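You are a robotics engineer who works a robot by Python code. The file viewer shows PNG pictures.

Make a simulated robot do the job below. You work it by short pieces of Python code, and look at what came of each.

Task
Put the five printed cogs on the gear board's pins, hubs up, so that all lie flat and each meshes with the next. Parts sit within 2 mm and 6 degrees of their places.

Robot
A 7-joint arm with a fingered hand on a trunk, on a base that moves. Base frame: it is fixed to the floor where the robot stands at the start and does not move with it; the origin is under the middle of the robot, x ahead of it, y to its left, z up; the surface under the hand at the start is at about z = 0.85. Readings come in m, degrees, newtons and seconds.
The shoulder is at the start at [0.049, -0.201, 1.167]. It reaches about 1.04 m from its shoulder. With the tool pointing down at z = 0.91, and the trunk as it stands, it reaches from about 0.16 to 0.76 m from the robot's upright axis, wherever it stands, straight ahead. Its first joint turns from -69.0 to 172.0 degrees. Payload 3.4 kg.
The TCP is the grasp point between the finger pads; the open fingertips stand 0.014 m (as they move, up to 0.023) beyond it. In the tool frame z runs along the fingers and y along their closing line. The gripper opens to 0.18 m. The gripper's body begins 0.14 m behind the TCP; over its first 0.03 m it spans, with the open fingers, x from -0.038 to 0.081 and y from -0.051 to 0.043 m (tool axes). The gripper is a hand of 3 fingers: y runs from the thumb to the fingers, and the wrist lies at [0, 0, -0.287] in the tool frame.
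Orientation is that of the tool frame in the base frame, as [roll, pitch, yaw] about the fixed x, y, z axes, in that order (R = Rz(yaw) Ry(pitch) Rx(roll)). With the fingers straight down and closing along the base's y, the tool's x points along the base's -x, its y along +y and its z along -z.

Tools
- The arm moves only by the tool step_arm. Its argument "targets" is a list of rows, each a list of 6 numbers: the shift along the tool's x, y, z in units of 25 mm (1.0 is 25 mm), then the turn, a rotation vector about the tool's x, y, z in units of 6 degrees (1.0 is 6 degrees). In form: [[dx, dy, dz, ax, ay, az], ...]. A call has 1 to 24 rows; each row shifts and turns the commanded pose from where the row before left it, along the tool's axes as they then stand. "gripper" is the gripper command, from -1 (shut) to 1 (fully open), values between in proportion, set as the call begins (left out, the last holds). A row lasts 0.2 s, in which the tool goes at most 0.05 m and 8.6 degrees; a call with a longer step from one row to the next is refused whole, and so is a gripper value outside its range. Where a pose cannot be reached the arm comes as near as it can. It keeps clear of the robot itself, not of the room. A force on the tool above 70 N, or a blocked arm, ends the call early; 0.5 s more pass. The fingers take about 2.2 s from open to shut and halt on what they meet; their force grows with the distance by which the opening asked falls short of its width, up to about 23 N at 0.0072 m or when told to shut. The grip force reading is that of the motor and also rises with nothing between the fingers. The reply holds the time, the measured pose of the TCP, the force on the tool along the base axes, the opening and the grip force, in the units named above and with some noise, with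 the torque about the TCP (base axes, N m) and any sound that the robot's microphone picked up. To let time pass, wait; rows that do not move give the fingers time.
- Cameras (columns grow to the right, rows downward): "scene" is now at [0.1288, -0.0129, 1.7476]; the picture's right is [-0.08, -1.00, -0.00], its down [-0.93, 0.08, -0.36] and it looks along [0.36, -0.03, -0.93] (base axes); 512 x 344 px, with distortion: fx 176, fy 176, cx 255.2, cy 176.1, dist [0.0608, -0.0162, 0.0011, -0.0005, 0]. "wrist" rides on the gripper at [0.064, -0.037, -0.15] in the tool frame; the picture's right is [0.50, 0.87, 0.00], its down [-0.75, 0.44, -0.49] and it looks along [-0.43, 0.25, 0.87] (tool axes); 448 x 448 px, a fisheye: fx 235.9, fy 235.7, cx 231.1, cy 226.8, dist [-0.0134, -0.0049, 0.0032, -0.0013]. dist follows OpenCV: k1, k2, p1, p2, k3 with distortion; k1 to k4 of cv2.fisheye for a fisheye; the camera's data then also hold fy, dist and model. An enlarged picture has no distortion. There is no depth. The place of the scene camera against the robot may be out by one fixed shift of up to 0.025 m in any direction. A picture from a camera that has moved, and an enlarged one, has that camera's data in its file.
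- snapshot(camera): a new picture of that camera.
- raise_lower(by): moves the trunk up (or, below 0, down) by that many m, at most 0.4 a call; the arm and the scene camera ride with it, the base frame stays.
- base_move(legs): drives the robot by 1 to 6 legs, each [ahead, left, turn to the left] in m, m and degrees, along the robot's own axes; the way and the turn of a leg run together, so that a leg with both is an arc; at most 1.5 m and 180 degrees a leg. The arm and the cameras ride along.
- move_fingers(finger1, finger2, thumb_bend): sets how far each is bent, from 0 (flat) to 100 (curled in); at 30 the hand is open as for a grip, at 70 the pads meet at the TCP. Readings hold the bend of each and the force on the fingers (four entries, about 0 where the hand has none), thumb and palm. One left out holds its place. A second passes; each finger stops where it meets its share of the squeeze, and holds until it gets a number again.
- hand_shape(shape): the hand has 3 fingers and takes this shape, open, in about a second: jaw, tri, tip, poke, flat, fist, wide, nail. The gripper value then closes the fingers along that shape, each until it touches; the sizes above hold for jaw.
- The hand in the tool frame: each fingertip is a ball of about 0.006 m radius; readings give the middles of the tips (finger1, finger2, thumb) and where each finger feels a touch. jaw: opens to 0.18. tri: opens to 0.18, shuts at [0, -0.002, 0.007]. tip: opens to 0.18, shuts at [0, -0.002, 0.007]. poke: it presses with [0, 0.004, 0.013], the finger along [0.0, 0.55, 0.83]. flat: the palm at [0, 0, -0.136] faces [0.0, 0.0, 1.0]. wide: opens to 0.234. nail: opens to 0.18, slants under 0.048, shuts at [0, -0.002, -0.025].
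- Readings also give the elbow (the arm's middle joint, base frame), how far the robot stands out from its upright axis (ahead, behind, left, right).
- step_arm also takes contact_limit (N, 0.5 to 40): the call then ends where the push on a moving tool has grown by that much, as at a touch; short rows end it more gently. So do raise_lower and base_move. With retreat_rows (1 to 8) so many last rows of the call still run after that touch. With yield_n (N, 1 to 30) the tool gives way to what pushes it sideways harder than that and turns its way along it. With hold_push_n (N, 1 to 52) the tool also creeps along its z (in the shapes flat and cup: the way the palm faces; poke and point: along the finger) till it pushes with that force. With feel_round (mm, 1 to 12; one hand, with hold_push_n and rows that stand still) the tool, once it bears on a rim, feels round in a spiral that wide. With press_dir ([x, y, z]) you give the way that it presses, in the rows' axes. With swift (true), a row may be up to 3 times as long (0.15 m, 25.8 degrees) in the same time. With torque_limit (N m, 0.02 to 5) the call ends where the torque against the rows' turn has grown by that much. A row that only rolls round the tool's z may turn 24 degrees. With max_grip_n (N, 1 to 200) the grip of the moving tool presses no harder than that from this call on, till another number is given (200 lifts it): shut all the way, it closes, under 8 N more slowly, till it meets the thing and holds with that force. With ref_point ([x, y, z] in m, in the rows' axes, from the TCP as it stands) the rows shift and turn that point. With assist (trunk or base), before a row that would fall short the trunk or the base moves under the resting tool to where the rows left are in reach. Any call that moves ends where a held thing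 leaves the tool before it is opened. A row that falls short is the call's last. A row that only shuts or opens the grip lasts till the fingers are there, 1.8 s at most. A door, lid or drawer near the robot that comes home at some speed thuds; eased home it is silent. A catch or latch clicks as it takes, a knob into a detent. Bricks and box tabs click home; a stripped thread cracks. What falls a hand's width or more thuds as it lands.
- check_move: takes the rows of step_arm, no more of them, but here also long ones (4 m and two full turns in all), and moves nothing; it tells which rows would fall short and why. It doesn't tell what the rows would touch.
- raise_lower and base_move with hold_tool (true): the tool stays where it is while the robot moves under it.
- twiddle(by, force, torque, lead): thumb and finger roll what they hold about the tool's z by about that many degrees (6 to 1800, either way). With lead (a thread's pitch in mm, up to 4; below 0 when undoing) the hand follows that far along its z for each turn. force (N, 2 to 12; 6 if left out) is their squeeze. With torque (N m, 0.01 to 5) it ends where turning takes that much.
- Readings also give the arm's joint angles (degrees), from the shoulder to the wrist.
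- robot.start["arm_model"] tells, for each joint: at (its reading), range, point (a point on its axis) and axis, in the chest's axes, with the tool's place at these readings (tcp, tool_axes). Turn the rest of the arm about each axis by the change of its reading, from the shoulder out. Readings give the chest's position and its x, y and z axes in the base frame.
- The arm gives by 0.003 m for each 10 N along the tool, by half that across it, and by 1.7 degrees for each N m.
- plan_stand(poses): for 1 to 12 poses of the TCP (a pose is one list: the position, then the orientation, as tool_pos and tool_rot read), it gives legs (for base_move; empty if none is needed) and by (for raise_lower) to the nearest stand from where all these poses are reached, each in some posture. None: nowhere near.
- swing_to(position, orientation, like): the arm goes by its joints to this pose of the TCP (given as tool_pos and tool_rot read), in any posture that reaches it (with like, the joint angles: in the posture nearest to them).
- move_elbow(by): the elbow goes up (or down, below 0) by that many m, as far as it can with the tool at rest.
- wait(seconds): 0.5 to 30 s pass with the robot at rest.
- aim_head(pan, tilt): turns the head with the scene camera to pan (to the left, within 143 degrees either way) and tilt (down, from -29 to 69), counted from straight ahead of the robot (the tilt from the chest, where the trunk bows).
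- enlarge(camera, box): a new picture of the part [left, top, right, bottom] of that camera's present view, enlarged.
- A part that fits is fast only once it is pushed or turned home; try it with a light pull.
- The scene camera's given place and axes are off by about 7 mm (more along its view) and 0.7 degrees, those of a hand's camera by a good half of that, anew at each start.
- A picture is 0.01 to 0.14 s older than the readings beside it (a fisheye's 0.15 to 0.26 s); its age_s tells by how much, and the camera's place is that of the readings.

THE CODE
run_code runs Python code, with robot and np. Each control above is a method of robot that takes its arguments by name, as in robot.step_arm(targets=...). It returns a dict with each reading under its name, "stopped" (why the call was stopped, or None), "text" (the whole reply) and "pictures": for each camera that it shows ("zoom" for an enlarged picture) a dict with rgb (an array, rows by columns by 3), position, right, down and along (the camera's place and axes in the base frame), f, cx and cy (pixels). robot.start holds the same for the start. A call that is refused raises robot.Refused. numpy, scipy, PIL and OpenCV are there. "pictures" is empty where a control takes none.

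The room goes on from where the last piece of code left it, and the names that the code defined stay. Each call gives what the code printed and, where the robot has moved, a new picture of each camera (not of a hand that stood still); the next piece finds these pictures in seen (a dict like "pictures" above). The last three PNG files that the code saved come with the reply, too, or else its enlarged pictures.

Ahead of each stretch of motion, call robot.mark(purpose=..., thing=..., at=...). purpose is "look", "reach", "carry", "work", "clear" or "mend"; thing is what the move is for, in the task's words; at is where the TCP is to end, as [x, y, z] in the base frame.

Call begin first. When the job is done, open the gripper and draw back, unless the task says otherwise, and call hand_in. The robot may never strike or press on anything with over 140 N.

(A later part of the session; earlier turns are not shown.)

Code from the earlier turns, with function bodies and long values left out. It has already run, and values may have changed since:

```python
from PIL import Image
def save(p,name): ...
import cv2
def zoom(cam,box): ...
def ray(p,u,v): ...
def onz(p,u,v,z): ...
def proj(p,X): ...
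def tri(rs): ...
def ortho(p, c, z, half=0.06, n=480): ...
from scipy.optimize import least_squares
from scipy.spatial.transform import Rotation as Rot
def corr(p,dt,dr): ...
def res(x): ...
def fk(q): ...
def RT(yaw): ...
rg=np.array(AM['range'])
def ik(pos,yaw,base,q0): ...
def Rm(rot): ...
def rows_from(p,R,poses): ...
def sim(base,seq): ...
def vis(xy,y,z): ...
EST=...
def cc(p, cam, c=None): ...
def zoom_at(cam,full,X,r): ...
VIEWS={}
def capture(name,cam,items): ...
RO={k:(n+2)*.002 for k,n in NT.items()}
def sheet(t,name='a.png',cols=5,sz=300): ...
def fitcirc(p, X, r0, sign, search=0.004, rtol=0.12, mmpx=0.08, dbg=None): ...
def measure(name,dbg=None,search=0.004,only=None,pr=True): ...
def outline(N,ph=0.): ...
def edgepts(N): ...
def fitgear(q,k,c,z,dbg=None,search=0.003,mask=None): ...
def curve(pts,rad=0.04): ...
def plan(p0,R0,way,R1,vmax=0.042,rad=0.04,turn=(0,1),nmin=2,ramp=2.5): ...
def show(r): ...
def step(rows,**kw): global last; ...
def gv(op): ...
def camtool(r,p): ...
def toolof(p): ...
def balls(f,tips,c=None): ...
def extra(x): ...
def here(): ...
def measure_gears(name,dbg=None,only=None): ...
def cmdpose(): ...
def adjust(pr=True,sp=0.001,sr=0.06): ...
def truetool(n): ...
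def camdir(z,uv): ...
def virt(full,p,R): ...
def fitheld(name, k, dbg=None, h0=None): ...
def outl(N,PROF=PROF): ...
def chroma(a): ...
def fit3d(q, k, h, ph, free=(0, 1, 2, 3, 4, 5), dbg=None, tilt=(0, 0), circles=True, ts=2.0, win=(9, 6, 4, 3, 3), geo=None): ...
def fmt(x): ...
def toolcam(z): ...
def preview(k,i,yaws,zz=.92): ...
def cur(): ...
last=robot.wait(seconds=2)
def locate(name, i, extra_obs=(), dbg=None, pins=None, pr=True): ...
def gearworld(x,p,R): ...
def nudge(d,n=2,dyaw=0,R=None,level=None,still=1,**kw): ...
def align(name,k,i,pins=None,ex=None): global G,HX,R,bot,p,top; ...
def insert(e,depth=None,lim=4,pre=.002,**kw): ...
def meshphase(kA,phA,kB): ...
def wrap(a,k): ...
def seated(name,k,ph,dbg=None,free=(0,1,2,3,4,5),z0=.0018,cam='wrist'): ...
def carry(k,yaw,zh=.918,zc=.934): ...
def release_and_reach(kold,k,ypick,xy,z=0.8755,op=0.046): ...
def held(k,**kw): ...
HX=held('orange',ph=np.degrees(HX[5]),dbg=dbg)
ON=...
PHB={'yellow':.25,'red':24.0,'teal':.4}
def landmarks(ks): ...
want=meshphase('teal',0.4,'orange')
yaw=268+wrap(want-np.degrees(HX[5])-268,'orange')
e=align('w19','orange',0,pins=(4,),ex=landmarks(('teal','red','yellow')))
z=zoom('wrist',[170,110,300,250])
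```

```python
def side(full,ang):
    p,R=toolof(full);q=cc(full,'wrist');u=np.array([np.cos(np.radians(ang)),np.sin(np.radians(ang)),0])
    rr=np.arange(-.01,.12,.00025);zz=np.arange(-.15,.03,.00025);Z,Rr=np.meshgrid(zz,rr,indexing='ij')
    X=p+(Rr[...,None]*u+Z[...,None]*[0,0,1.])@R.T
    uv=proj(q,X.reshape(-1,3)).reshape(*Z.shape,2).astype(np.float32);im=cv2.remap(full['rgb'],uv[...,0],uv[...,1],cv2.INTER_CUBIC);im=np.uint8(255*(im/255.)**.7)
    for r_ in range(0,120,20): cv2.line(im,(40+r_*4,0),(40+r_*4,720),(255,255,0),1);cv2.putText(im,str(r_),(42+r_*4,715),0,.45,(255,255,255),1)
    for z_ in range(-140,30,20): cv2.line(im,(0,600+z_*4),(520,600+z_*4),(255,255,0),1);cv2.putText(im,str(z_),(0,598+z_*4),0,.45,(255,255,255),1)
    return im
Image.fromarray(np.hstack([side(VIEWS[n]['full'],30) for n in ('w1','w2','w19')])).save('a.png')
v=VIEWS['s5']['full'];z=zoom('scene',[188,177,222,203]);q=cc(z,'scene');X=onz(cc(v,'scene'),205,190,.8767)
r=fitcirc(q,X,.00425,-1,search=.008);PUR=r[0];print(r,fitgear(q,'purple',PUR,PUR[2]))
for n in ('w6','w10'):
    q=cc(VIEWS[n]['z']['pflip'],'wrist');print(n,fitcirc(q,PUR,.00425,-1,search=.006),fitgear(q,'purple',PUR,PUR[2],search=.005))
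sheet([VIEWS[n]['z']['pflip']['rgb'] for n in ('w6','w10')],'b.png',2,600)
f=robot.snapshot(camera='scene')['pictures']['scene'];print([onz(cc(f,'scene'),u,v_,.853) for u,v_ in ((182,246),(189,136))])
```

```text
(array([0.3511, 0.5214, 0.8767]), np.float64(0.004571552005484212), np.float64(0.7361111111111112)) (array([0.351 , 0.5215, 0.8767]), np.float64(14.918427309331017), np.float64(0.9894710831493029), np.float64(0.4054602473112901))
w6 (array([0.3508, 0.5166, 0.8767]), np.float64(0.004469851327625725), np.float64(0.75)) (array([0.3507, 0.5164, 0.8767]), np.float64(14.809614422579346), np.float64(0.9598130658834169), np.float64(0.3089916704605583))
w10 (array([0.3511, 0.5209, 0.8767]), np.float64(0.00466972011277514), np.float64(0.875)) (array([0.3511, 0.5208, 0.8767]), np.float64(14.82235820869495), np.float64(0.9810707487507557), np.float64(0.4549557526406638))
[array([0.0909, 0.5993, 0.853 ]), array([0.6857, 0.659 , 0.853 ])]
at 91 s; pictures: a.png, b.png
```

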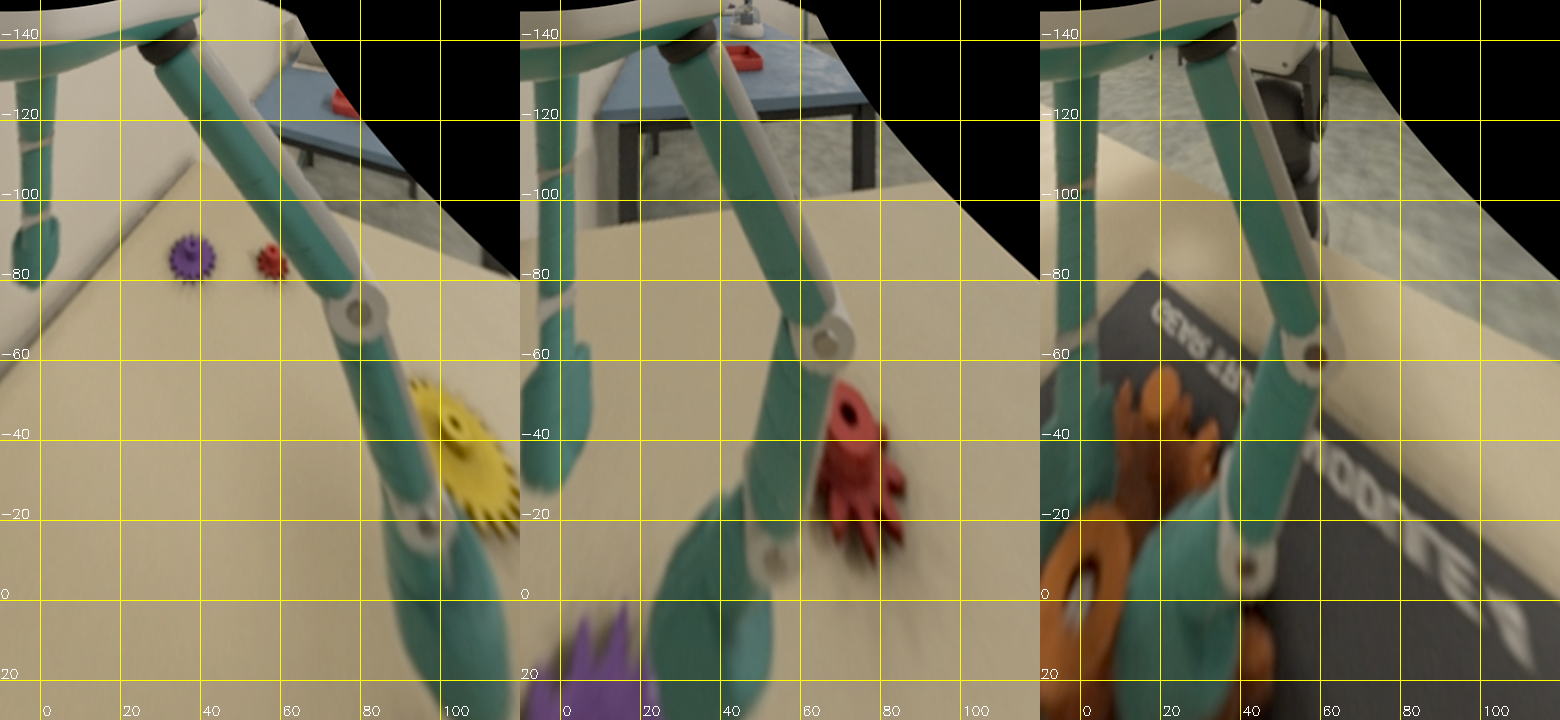

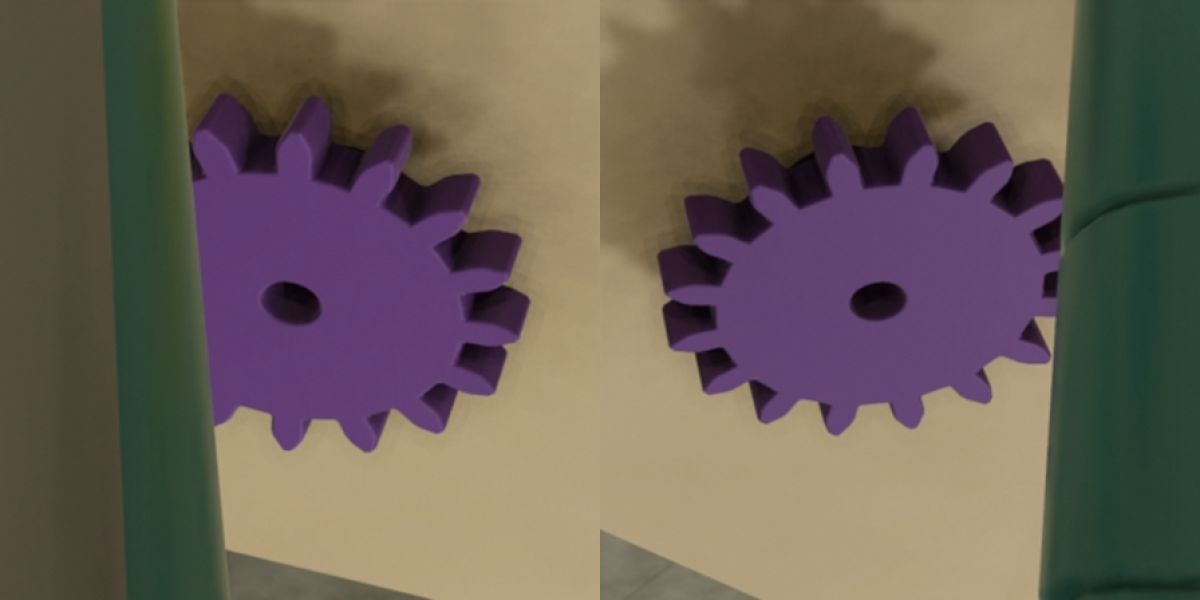

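```python
ZT=0.8505
def RS(az,e,roll=0):
    a,e_=np.radians(az),np.radians(e)
    z=np.array([np.cos(e_)*np.cos(a),np.cos(e_)*np.sin(a),-np.sin(e_)]);y=np.array([-np.sin(e_)*np.cos(a),-np.sin(e_)*np.sin(a),-np.cos(e_)])
    return np.stack([np.cross(y,z),y,z],1)@Rot.from_euler('z',roll,degrees=True).as_matrix()
CP=np.array(last['chest position']);CA=np.array(last['chest axes']).T
def ik2(pos,R,q0):
    def f(q):
        p,Rq,pts=fk(q)
        return np.r_[(CA@p+CP-pos)*1000,Rot.from_matrix(CA@Rq@R.T).as_rotvec()*300,0.01*(q-q0)]
    s=least_squares(f,np.clip(q0,rg[:,0]+.1,rg[:,1]-.1),bounds=(rg[:,0],rg[:,1]));pts=fk(s.x)[2]
    return s.x,np.linalg.norm(s.fun[:6]),CA@pts[3]+CP,CA@pts[5]+CP
p0,R0=cur();PUR=np.array([.351,.521,.8745])
for az in (59.85,82.35):
    u=np.array([np.cos(np.radians(az)),np.sin(np.radians(az)),0]);R1=RS(az,34);ref=np.array([0,.012,.007])
    tgt=np.array([*PUR[:2],ZT+.015])-u*.032-R1@ref
    seq=[(p0+[0,0,.07],R0),(tgt+[0,0,.08],R1),(tgt,R1),(tgt+[0,0,.07],R1)]
    for sg in (1,-1):
        L=np.array([.50,.38,.95]);s2=seq+[(tgt+[0,0,.08]+(L-tgt-[0,0,.08])*j/4,RS(az+(50-az)*j/4,34+(50-34)*j/4,sg*45*j)) for j in (1,2,3,4)]+[(L-[0,0,.06],RS(50,50,180))]
        print(az,sg,robot.check_move(targets=rows_from(p0,R0,s2))['text'][:400])
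        q=np.array(last['joint angles'])
        for pp,RR in s2:
            q,er,el,wr=ik2(pp,RR,q);print('   ',np.round(q),round(er,1),np.round(el,2),np.round(wr,2))
```

```text
59.85 1 every row is in reach
fingertips at the last pose, as now bent (base frame): [[0.495, 0.396, 0.888], [0.515, 0.379, 0.888], [0.495, 0.375, 0.874]]
    [ 97.  44. -78. 131. -80.  99.  90.] 0.0 [ 0.36 -0.17  1.18] [0.3  0.17 1.25]
    [  93.   18.  -87.  135. -142.   70.   72.] 0.0 [ 0.42 -0.01  1.15] [0.22 0.29 1.12]
    [  85.   18.  -95.  134. -155.   68.   73.] 0.0 [ 0.41 -0.01  1.09] [0.22 0.29 1.04]
    [  92.   18.  -88.  135. -144.   70.   72.] 0.0 [ 0.42 -0.01  1.14] [0.22 0.29 1.11]
    [  81.   24.  -75.  132. -136.   74.  100.] 0.0 [ 0.4  -0.05  1.08] [0.25 0.27 1.13]
    [  71.   26.  -63.  128. -131.   80.  131.] 0.0 [ 0.38 -0.07  1.03] [0.3  0.26 1.15]
    [  63.   25.  -51.  123. -130.   87.  165.] 0.0 [ 0.36 -0.06  0.99] [0.34 0.25 1.16]
    [  39.   -3.  -16.  122. -154.  114.  172.] 0.0 [0.27 0.09 0.86] [0.38 0.24 1.17]
    [  31.   -0.  -18.  121. -156.  106.  170.] 0.0 [0.23 0.07 0.83] [0.38 0.24 1.11]
59.85 -1 every row is in reach
fingertips at the last pose, as now bent (base frame): [[0.495, 0.396, 0.888], [0.515, 0.379, 0.888], [0.495, 0.375, 0.874]]
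    [ 97.  44. -78. 131. -80.  99.  90.] 0.0 [ 0.36 -0.17  1.18] [0.3  0.17 1.25]
    [  93.   18.  -87.  135. -142.   70.   72.] 0.0 [ 0.42 -0.01  1.15] [0.22 0.29 1.12]
    [  85.   18.  -95.  134. -155.   68.   73.] 0.0 [ 0.41 -0.01  1.09] [0.22 0.29 1.04]
    [  92.   18.  -88.  135. -144.   70.   72.] 0.0 [ 0.42 -0.01  1.14] [0.22 0.29 1.11]
    [ 112.   20. -100.  132. -135.   57.   35.] 0.0 [ 0.4  -0.02  1.26] [0.25 0.27 1.13]
    [ 133.   16. -119.  128. -131.   38.    3.] 0.0 [ 0.35 -0.    1.38] [0.3  0.26 1.15]
    [ 150.    2. -136.  125. -142.   19.  -15.] 0.0 [0.28 0.08 1.47] [0.34 0.25 1.16]
    [ 155.   -5. -145.  123. -163.   11.  -34.] 0.0 [0.24 0.12 1.48] [0.38 0.24 1.17]
    [ 146.   -6. -145.  123. -164.   19.  -36.] 0.0 [0.29 0.13 1.44] [0.38 0.24 1.11]
82.35 1 every row is in reach
fingertips at the last pose, as now bent (base frame): [[0.495, 0.396, 0.888], [0.514, 0.379, 0.888], [0.494, 0.375, 0.874]]
    [ 97.  44. -78. 131. -80.  99.  90.] 0.0 [ 0.36 -0.17  1.18] [0.3  0.17 1.25]
    [  89.   31.  -86.  124. -115.   40.   25.] 0.0 [ 0.4  -0.09  1.13] [0.32 0.25 1.12]
    [  80.   31.  -91.  122. -125.   36.   24.] 0.0 [ 0.39 -0.1   1.07] [0.32 0.25 1.04]
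    [  87.   31.  -86.  124. -117.   40.   25.] 0.0 [ 0.39 -0.09  1.12] [0.32 0.25 1.11]
    [  81.   32.  -76.  124. -117.   53.   71.] 0.0 [ 0.39 -0.1   1.09] [0.32 0.24 1.13]
    [  75.   32.  -67.  123. -119.   65.  116.] 0.0 [ 0.38 -0.1   1.06] [0.34 0.24 1.15]
    [  69.   30.  -58.  121. -122.   77.  161.] 0.0 [ 0.37 -0.09  1.03] [0.36 0.24 1.16]
    [  39.   -3.  -16.  122. -154.  114.  172.] 0.0 [0.27 0.09 0.86] [0.38 0.24 1.17]
    [  31.   -0.  -18.  121. -156.  106.  170.] 0.0 [0.23 0.07 0.83] [0.38 0.24 1.11]
82.35 -1 every row is in reach
fingertips at the last pose, as now bent (base frame): [[0.495, 0.396, 0.888], [0.514, 0.379, 0.888], [0.494, 0.375, 0.874]]
    [ 97.  44. -78. 131. -80.  99.  90.] 0.0 [ 0.36 -0.17  1.18] [0.3  0.17 1.25]
    [  89.   31.  -86.  124. -115.   40.   25.] 0.0 [ 0.4  -0.09  1.13] [0.32 0.25 1.12]
    [  80.   31.  -91.  122. -125.   36.   24.] 0.0 [ 0.39 -0.1   1.07] [0.32 0.25 1.04]
    [  87.   31.  -86.  124. -117.   40.   25.] 0.0 [ 0.39 -0.09  1.12] [0.32 0.25 1.11]
    [ 101.   32.  -96.  124. -117.   39.   -7.] 0.0 [ 0.39 -0.1   1.19] [0.32 0.24 1.13]
    [ 114.   31. -107.  123. -116.   37.  -41.] 0.0 [ 0.38 -0.09  1.27] [0.34 0.24 1.15]
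    [ 126.   26. -119.  120. -111.   32.  -77.] 0.0 [ 0.36 -0.07  1.34] [0.36 0.24 1.16]
    [ 134.   22. -128.  115. -103.   28. -121.] 0.0 [ 0.35 -0.05  1.38] [0.38 0.24 1.17]
    [ 125.   22. -126.  115. -117.   32. -111.] 0.0 [ 0.38 -0.04  1.33] [0.38 0.24 1.11]
at 91 s; pictures: scene, wrist
```

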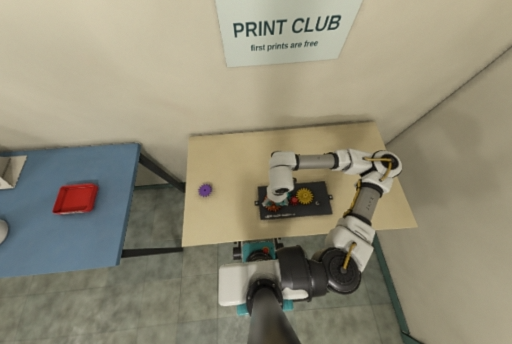

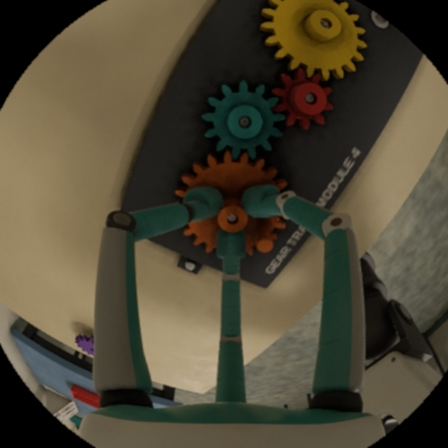

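```python
AZ=82.35;u=np.array([np.cos(np.radians(AZ)),np.sin(np.radians(AZ)),0]);w=np.array([-u[1],u[0],0]);R1=RS(AZ,34);ref=np.array([0,.012,.007])
p0,R0=cur();tgt=np.array([*PUR[:2],ZT+.028])-u*.050-R1@ref
rows=plan(p0,R0,[[*p0[:2],.965],[*(tgt-u*.04)[:2],.965],tgt],R1,rad=[.035,.06],turn=(.15,.9),ramp=3.5,vmax=.035)
c=robot.check_move(targets=rows)['text'];print(len(rows),c);assert c.startswith('every row')
robot.mark(purpose='clear',thing='orange cog',at=[*p0[:2],.93])
step([[0]*6],gripper=gv(.037))
robot.mark(purpose='mend',thing='purple cog',at=tgt.tolist())
r=step(rows+[[0]*6]*(len(rows)<24));print(tgt,here()[0],r['elbow'])
z=zoom('wrist',[160,130,310,290]);Image.fromarray(z['rgb']).resize((896,896),Image.BICUBIC).save('a.png')
z2=zoom('scene',[185,165,265,220]);Image.fromarray(z2['rgb']).resize((1024,692),Image.BICUBIC).save('b.png')
```

```text
21 every row is in reach
fingertips at the last pose, as now bent (base frame): [[0.356, 0.471, 0.879], [0.33, 0.474, 0.881], [0.344, 0.485, 0.898]]
{'stopped': None, 'time_s': 93.7, 'tool_pos': [0.2977, 0.1761, 0.8883], 'tool_rot': [179.7, 0.0, -86.3], 'wrist_force': [0.4, 0.1, 4.1], 'torque': [-0.03, 0.01, 0.0], 'opening': 0.0354, 'grasp_force': 0.0, 'finger forces': [2.3, 1.0, 0.1, 0.1, 0.9, 0.0], 'fingertips': [[0.0226, 0.0113, 0.0081], [-0.0216, 0.0114, 0.0074], [-0.0005, -0.0247, 0.0071]], 'joint angles': [91.1, 43.7, -83.2, 133.1, -89.7, 95.0, 91.3]}
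{'stopped': None, 'time_s': 98.4, 'tool_pos': [0.3417, 0.4727, 0.8885], 'tool_rot': [-124.2, 0.0, -7.5], 'wrist_force': [0.4, 0.5, 0.2], 'torque': [-0.02, 0.0, 0.0], 'opening': 0.0353, 'grasp_force': 0.1, 'finger forces': [0.1, 0.0, 0.0, 0.1, 0.0, 0.0], 'fingertips': [[0.0217, 0.0127, 0.0081], [-0.0222, 0.0129, 0.0078], [0.0004, -0.0248, 0.0082]], 'joint angles': [74.4, 33.8, -83.7, 124.7, -123.2, 41.2, 18.7]}
[0.3445 0.4723 0.8924] [0.3413 0.4721 0.8898] [0.3723, -0.111, 1.047]
at 98 s; pictures: scene, wrist, a.png, b.png
```

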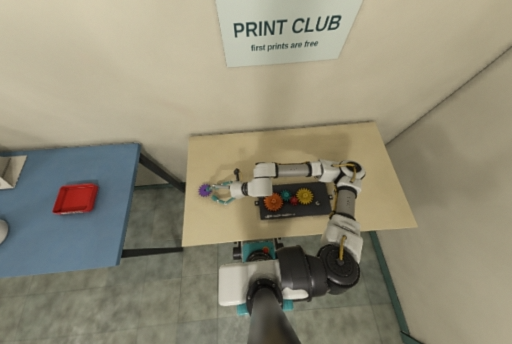

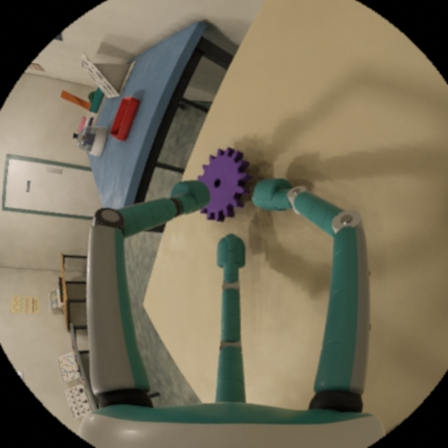

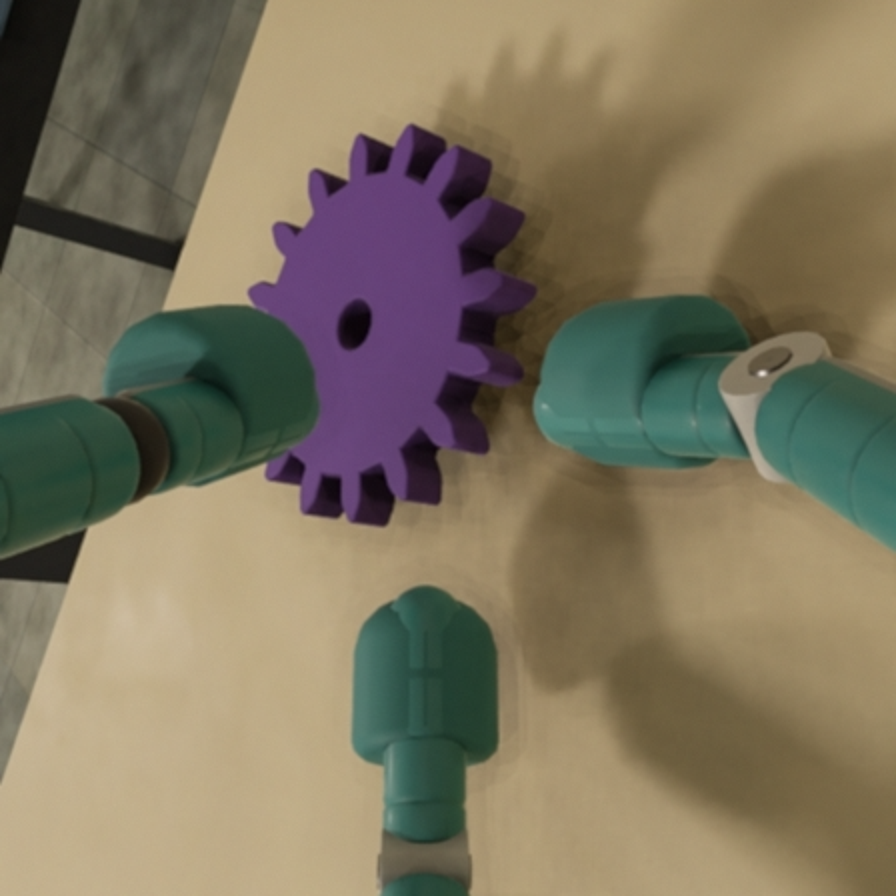

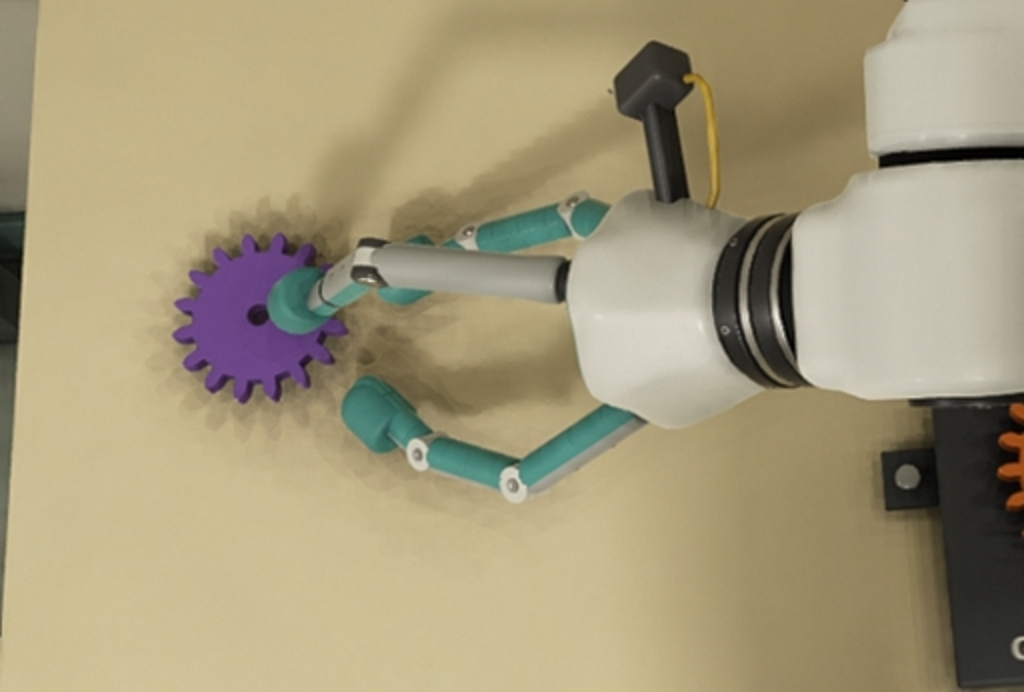

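```python
def flatface(z,guess,n=None,dbg=None,search=.006):
    # centre of the purple cog's flat face, for a given face normal n (base frame); depth from its size
    q=dict(cc(z,'wrist'));n=np.array([0,0,1.]) if n is None else np.array(n)/np.linalg.norm(n)
    a=np.cross(n,[0,0,1.]);F=np.eye(3) if np.linalg.norm(a)<1e-6 else Rot.from_rotvec(a/np.linalg.norm(a)*np.arccos(n[2])).as_matrix()
    for k_ in('position','right','down','along'): q[k_]=F@q[k_]
    c=F@guess
    for it in range(2):
        c,ph,scl,sco=fitgear(q,'purple',c,c[2],dbg if it else None,search=search if it==0 else .001);o=q['position'];c=o+(c-o)*.987/scl
    print('face',F.T@c,'ph',round(ph,2),'scale',round(scl,3),round(sco,2));return F.T@c,ph
dbg=[];z=zoom('wrist',[180,140,265,230]);p,R=toolof(z)
c,ph=flatface(z,PUR,dbg=dbg);sheet(dbg,'a.png',1,600)
def rel(X): return np.round(np.array([X@u,X@w,X[2]])*1e3,1)
for t_ in last['fingertips']: print('tip - face centre (ahead,left,up)',rel(p+R@np.array(t_)-c))
print(p,last['tool_pos'])
```

```text
face [0.3494 0.5225 0.8743] ph 14.82 scale 0.986 0.37
tip - face centre (ahead,left,up) [-51.3 -20.4   0.4]
tip - face centre (ahead,left,up) [-51.8  23.5   0.4]
tip - face centre (ahead,left,up) [-30.2   1.   31.4]
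[0.3413 0.4721 0.8898] [0.3417, 0.4727, 0.8885]
at 98 s; pictures: a.png
```

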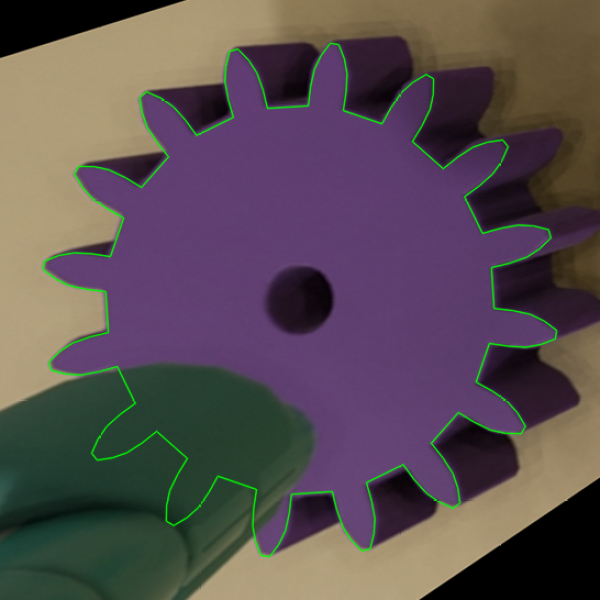

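```python
def world_rows(ds,R=None):
    R=Rm(last['tool_rot']) if R is None else R
    return [[*(R.T@np.array(d)/0.025),0,0,0] for d in ds]
def V(a,l,h): return (a*u+l*w+np.array([0,0,h]))*1e-3
robot.mark(purpose='mend',thing='purple cog',at=(p+V(14,-1.5,-11)).tolist())
r=step(world_rows([V(4,-.5,-3),V(4,-.5,-3),V(3,-.5,-2.5),V(2,0,-1.5),V(1,0,-1)])+[[0]*6],contact_limit=2.5)
dbg=[];z=zoom('wrist',[180,145,280,250]);p,R=toolof(z)
c,ph=flatface(z,c,dbg=dbg);sheet(dbg+[z['rgb']],'a.png',2,600)
for t_ in last['fingertips']: print('tip - face centre (ahead,left,up)',rel(p+R@np.array(t_)-c))
z2=zoom('scene',[192,175,238,207]);Image.fromarray(z2['rgb']).resize((1024,692),Image.BICUBIC).save('b.png');print(r['elbow'])
```

```text
{'stopped': None, 'time_s': 99.8, 'tool_pos': [0.3459, 0.4857, 0.8801], 'tool_rot': [-124.2, 0.0, -7.5], 'wrist_force': [-0.4, -0.7, 0.1], 'torque': [0.02, 0.01, 0.0], 'opening': 0.0353, 'grasp_force': 0.2, 'finger forces': [0.0, 0.0, 0.0, 0.0, 0.1, 0.0], 'fingertips': [[0.0217, 0.0127, 0.0081], [-0.0222, 0.0129, 0.0078], [0.0004, -0.0248, 0.0082]], 'joint angles': [74.2, 31.4, -84.6, 122.3, -124.5, 40.7, 19.2]}
face [0.3501 0.5206 0.873 ] ph 14.78 scale 0.985 0.32
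tip - face centre (ahead,left,up) [-36.7 -22.2  -9.6]
tip - face centre (ahead,left,up) [-37.2  21.7  -9.6]
tip - face centre (ahead,left,up) [-15.6  -0.8  21.4]
[0.3758, -0.0983, 1.0404]
at 100 s; pictures: scene, wrist, a.png, b.png
```

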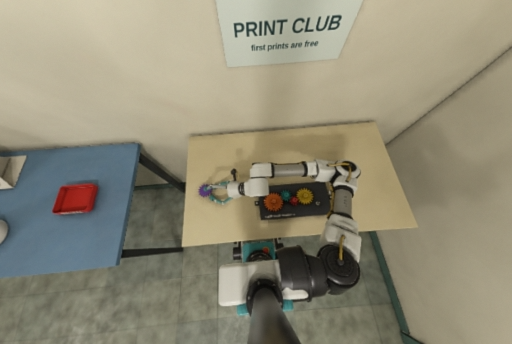

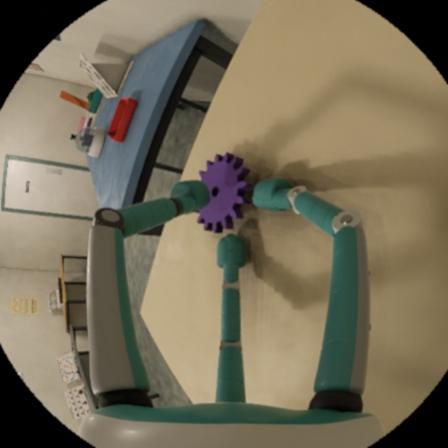

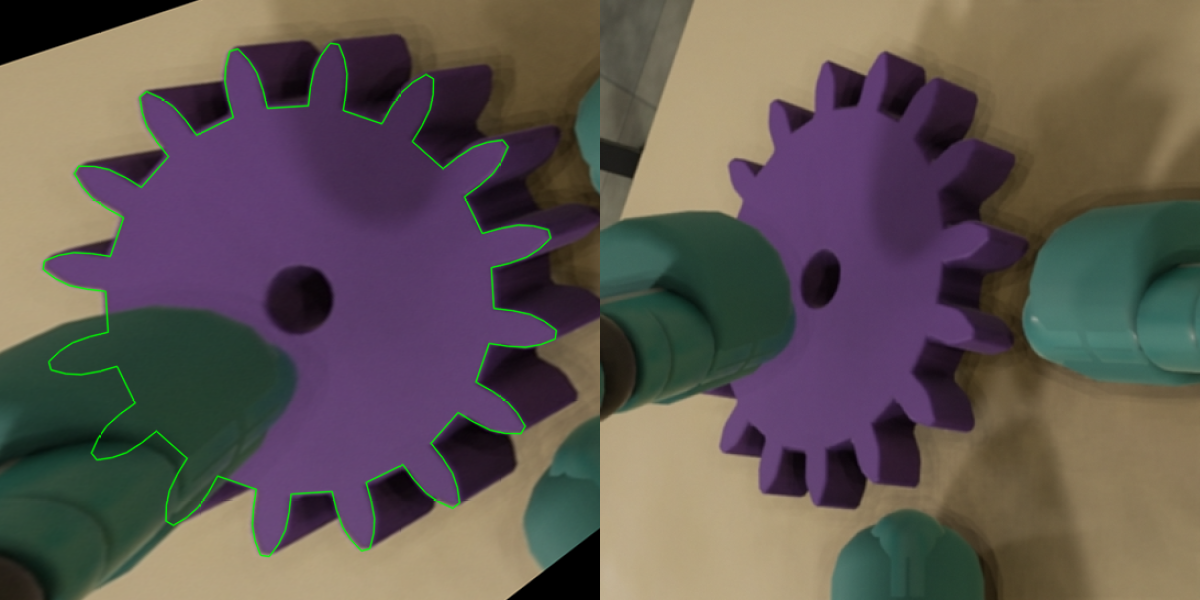

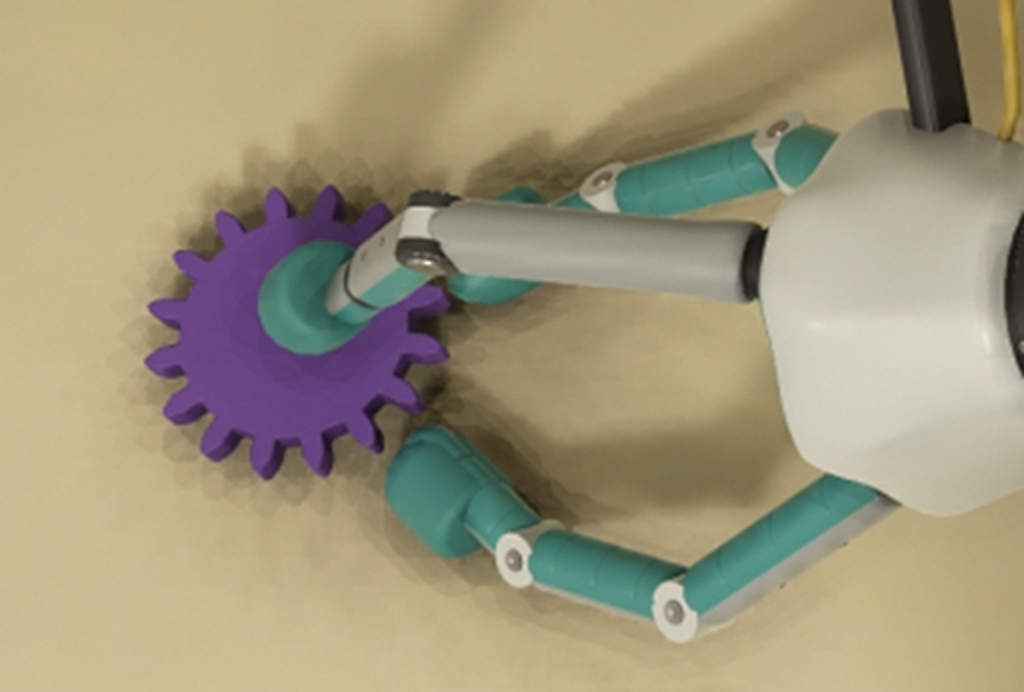

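```python
robot.mark(purpose='mend',thing='purple cog',at=(p+V(20,0,10)).tolist())
r=step(world_rows([V(4,0,-.5),V(4,0,0),V(3,0,1.5),V(3,0,2.5),V(3,0,3),V(2.5,0,3)])+[[0]*6],contact_limit=3)
def look(tag=''):
    z=zoom('wrist',[160,135,300,275]);Image.fromarray(z['rgb']).resize((896,896),Image.BICUBIC).save('a.png')
    z2=zoom('scene',[188,173,234,205]);Image.fromarray(z2['rgb']).resize((1024,692),Image.BICUBIC).save('b.png');return z,z2
z,z2=look()
```

```text
{'stopped': None, 'time_s': 101.4, 'tool_pos': [0.3487, 0.5038, 0.8874], 'tool_rot': [-124.2, 0.0, -7.5], 'wrist_force': [-0.4, 0.1, -0.4], 'torque': [0.03, 0.04, -0.03], 'opening': 0.0353, 'grasp_force': 0.1, 'finger forces': [0.0, 0.1, 0.0, 0.0, 0.1, 0.0], 'fingertips': [[0.0217, 0.0127, 0.0081], [-0.0222, 0.0129, 0.0078], [0.0004, -0.0248, 0.0082]], 'joint angles': [74.7, 28.5, -83.6, 120.6, -124.3, 42.2, 19.9]}
at 101 s; pictures: scene, wrist, a.png, b.png
```

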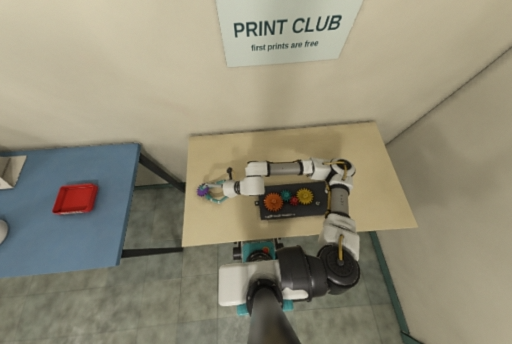

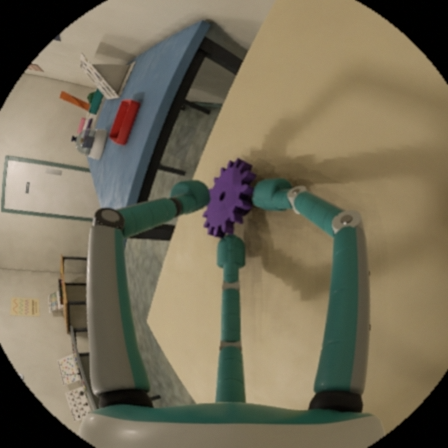

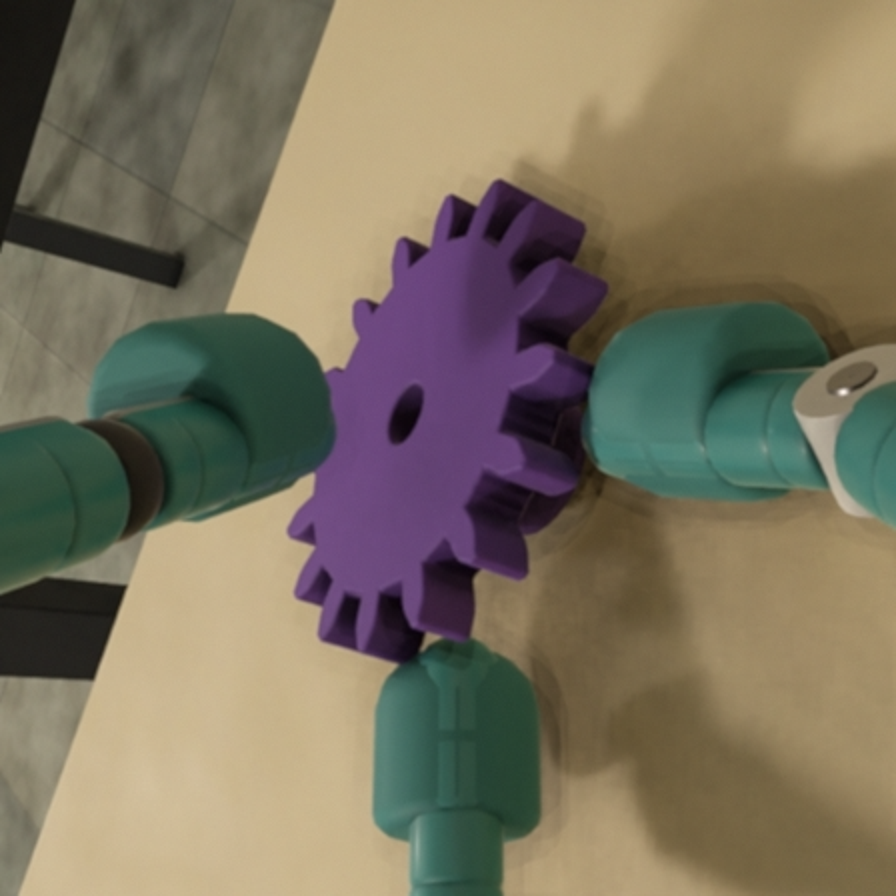

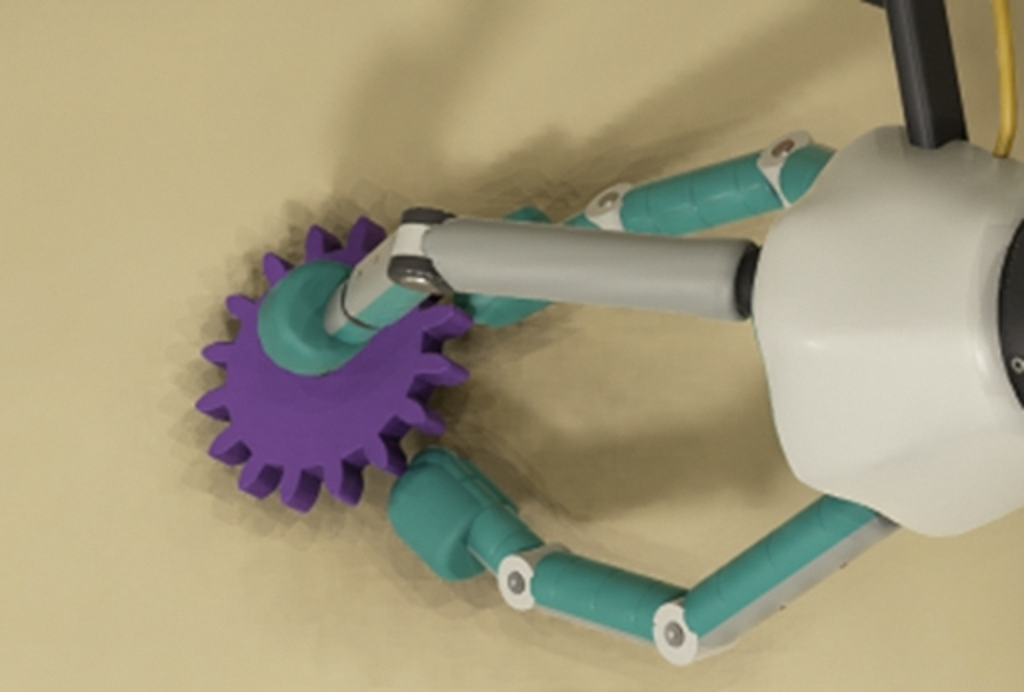

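```python
def fitflip(z,G,face,dbg=None,ts=15,cam='wrist',win=(22,16,12,9,6,4,3)):
    # G: cog axes (z toward the hub); face: centre of the flat face
    for it in range(2):
        q=dict(cc(z,cam))
        for k_ in('position','right','down','along'): q[k_]=G.T@q[k_]
        x,a,b=fit3d(q,'purple',G.T@face+[0,0,.024],0,circles=False,ts=ts,dbg=dbg if it else None,win=win if it==0 else (6,4,3))
        G2=G@(Rot.from_rotvec([x[3],x[4],0])*Rot.from_rotvec([0,0,x[5]])).as_matrix();face=G@x[:3]-G2[:,2]*.024;G=G2
    n=-G[:,2];print('flat face',face,'normal ahead/left deg',round(np.degrees(np.arctan2(n@u,n[2])),1),round(np.degrees(np.arcsin(n@w)),1),a,b)
    return G,face
def rotw(deg): return Rot.from_rotvec(w*np.radians(deg)).as_matrix()
G0_=Rot.from_euler('z',14.8,degrees=True).as_matrix()@np.diag([1.,-1,-1])
p,R=toolof(z);q=cc(z,'wrist')
o,d=ray(q,406/2,414/2)
best=None
for tl_ in (14,18,22):
    h=.0245*np.cos(np.radians(tl_))+.011*np.sin(np.radians(tl_));fc=o+d*(c[2]-.024+h-o[2])/d[2]
    dbg=[];G_,fc=fitflip(z,rotw(tl_)@G0_,fc,dbg);
    if tl_==18: GF,FC=G_,fc;sheet(dbg,'a.png',1,896)
def report(p,R):
    print('tool - face',rel(p-FC),' face height',round((FC[2]-ZT)*1e3,1))
    n=-GF[:,2];s=u-(u@n)*n;s/=np.linalg.norm(s);l=np.cross(n,s)
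    for t_ in last['fingertips']:
        X=p+R@np.array(t_)-FC;print('  tip in disc axes (down-slope,left,above flat face)',np.round(np.array([X@s,X@l,X@n])*1e3,1))
report(p,R)
```

```text
flat face [0.3535 0.532  0.8798] normal ahead/left deg 15.8 -0.2 166 181
flat face [0.3535 0.532  0.8798] normal ahead/left deg 15.8 -0.3 163 180
flat face [0.3535 0.5321 0.8797] normal ahead/left deg 15.7 -0.2 165 178
tool - face [-29.    0.7   9. ]  face height 29.3
  tip in disc axes (down-slope,left,above flat face) [-26.7 -21.  -13.7]
  tip in disc axes (down-slope,left,above flat face) [-27.1  22.9 -14.1]
  tip in disc axes (down-slope,left,above flat face) [-14.8   0.5  21.7]
at 101 s; pictures: a.png
```

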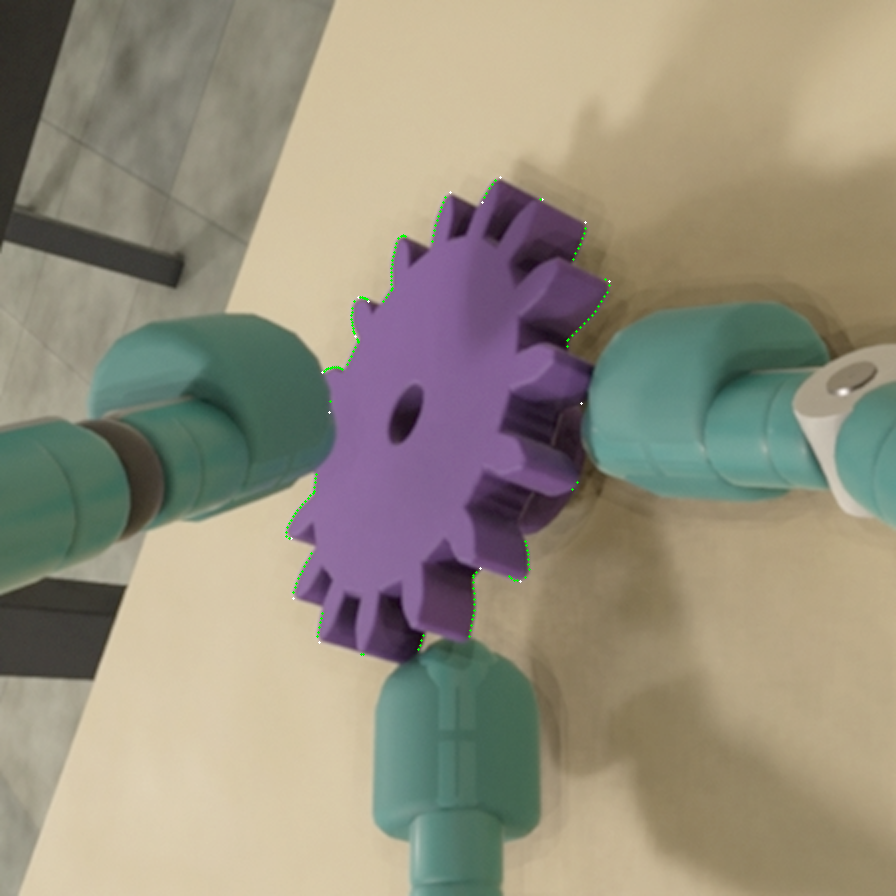

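```python
robot.mark(purpose='mend',thing='purple cog',at=(p+V(14,-1,5)).tolist())
r=step(world_rows([V(3,-.3,3.5),V(2.8,-.3,3.3),V(2.4,-.3,3),V(3,0,-2.2),V(3,0,-2.2)])+[[0]*6],contact_limit=3)
z,z2=look();p,R=toolof(z)
piv=FC+GF[:,2]*.024+.011*(u*np.cos(np.radians(15.8))-np.array([0,0,np.sin(np.radians(15.8))]))
dbg=[];GF2,FC2=fitflip(z,rotw(17)@GF,piv+rotw(17)@(FC-piv),dbg);sheet(dbg,'a.png',1,896)
GF,FC=GF2,FC2;report(p,R)
```

```text
{'stopped': None, 'time_s': 102.9, 'tool_pos': [0.3519, 0.518, 0.8928], 'tool_rot': [-124.2, 0.0, -7.5], 'wrist_force': [1.3, -0.1, -0.4], 'torque': [-0.03, -0.01, -0.01], 'opening': 0.0353, 'grasp_force': 0.1, 'finger forces': [0.0, 0.1, 0.1, 0.1, 0.0, 0.0], 'fingertips': [[0.0217, 0.0127, 0.0081], [-0.0222, 0.0129, 0.0078], [0.0004, -0.0248, 0.0082]], 'joint angles': [75.7, 26.2, -83.6, 118.8, -124.0, 42.6, 20.5]}
flat face [0.3554 0.5478 0.8753] normal ahead/left deg 31.5 -0.1 171 200
tool - face [-29.   -0.4  17.3]  face height 24.8
  tip in disc axes (down-slope,left,above flat face) [-26.3 -22.1 -13.4]
  tip in disc axes (down-slope,left,above flat face) [-26.6  21.8 -13.8]
  tip in disc axes (down-slope,left,above flat face) [-24.5  -0.7  24. ]
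at 103 s; pictures: scene, wrist, b.png, a.png
```

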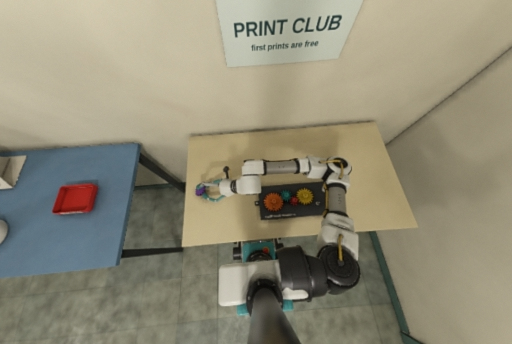

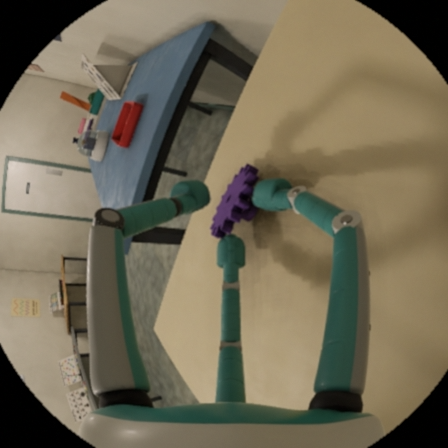

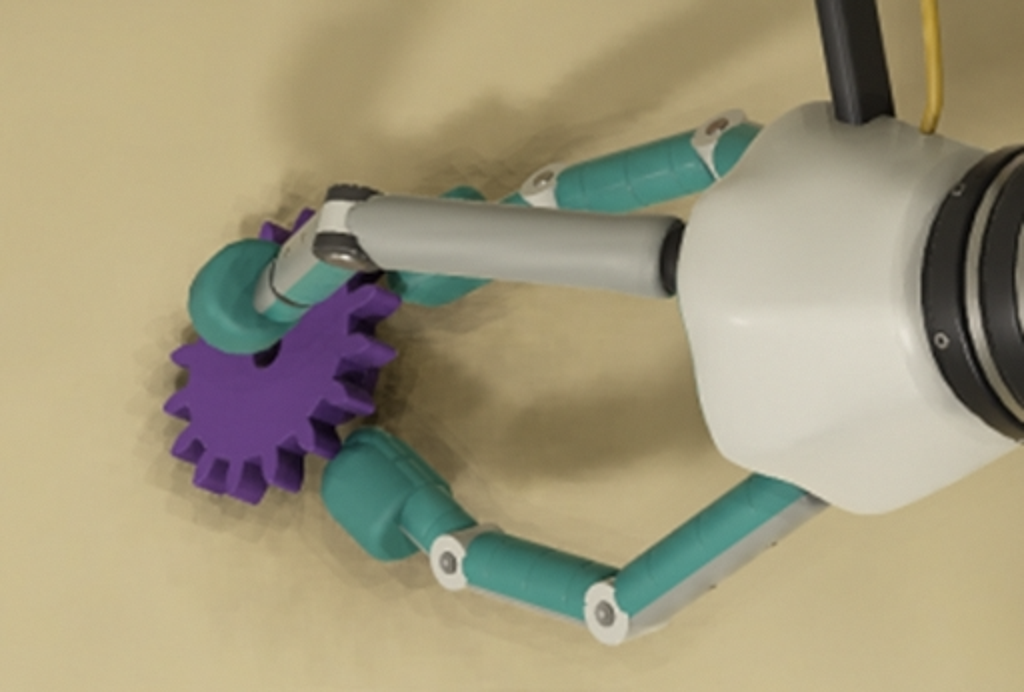

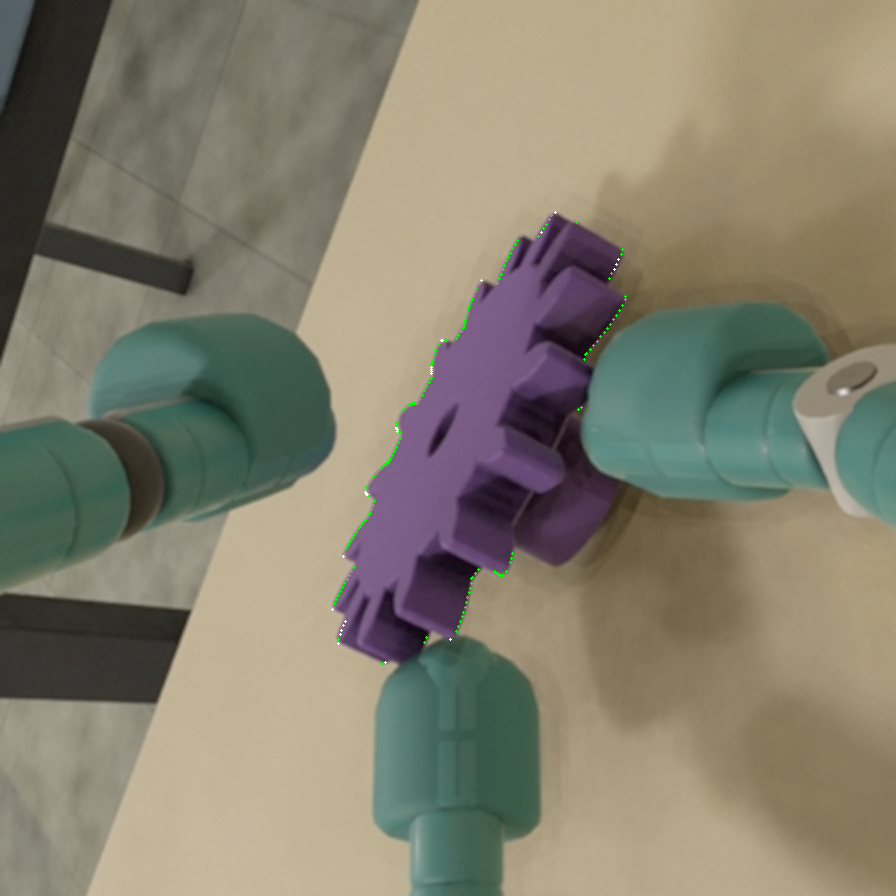

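```python
robot.mark(purpose='mend',thing='purple cog',at=(p+R[:,1]*.003).tolist())
r=step([[0,.04,0,0,0,0]]*3+[[0]*6]*2)
z,z2=look();p,R=toolof(z)
dbg=[];GF,FC=fitflip(z,GF,FC+R[:,1]*.001,dbg);sheet(dbg,'a.png',1,896);report(p,R)
```

```text
{'stopped': None, 'time_s': 104.2, 'tool_pos': [0.3505, 0.5168, 0.8902], 'tool_rot': [-124.2, 0.0, -7.5], 'wrist_force': [0.0, 0.7, 0.5], 'torque': [0.0, 0.01, 0.04], 'opening': 0.0353, 'grasp_force': 0.1, 'finger forces': [0.0, 0.0, 0.0, 0.0, 0.0, 0.0], 'fingertips': [[0.0217, 0.0127, 0.0081], [-0.0222, 0.0129, 0.0078], [0.0004, -0.0248, 0.0082]], 'joint angles': [75.4, 26.3, -83.6, 118.9, -124.4, 42.6, 20.6]}
flat face [0.355  0.5475 0.8758] normal ahead/left deg 31.4 -0.4 179 215
tool - face [-29.7   0.   14.6]  face height 25.3
  tip in disc axes (down-slope,left,above flat face) [-25.6 -21.7 -15.9]
  tip in disc axes (down-slope,left,above flat face) [-25.7  22.2 -16.4]
  tip in disc axes (down-slope,left,above flat face) [-23.5  -0.1  21.4]
at 104 s; pictures: scene, wrist, b.png, a.png
```

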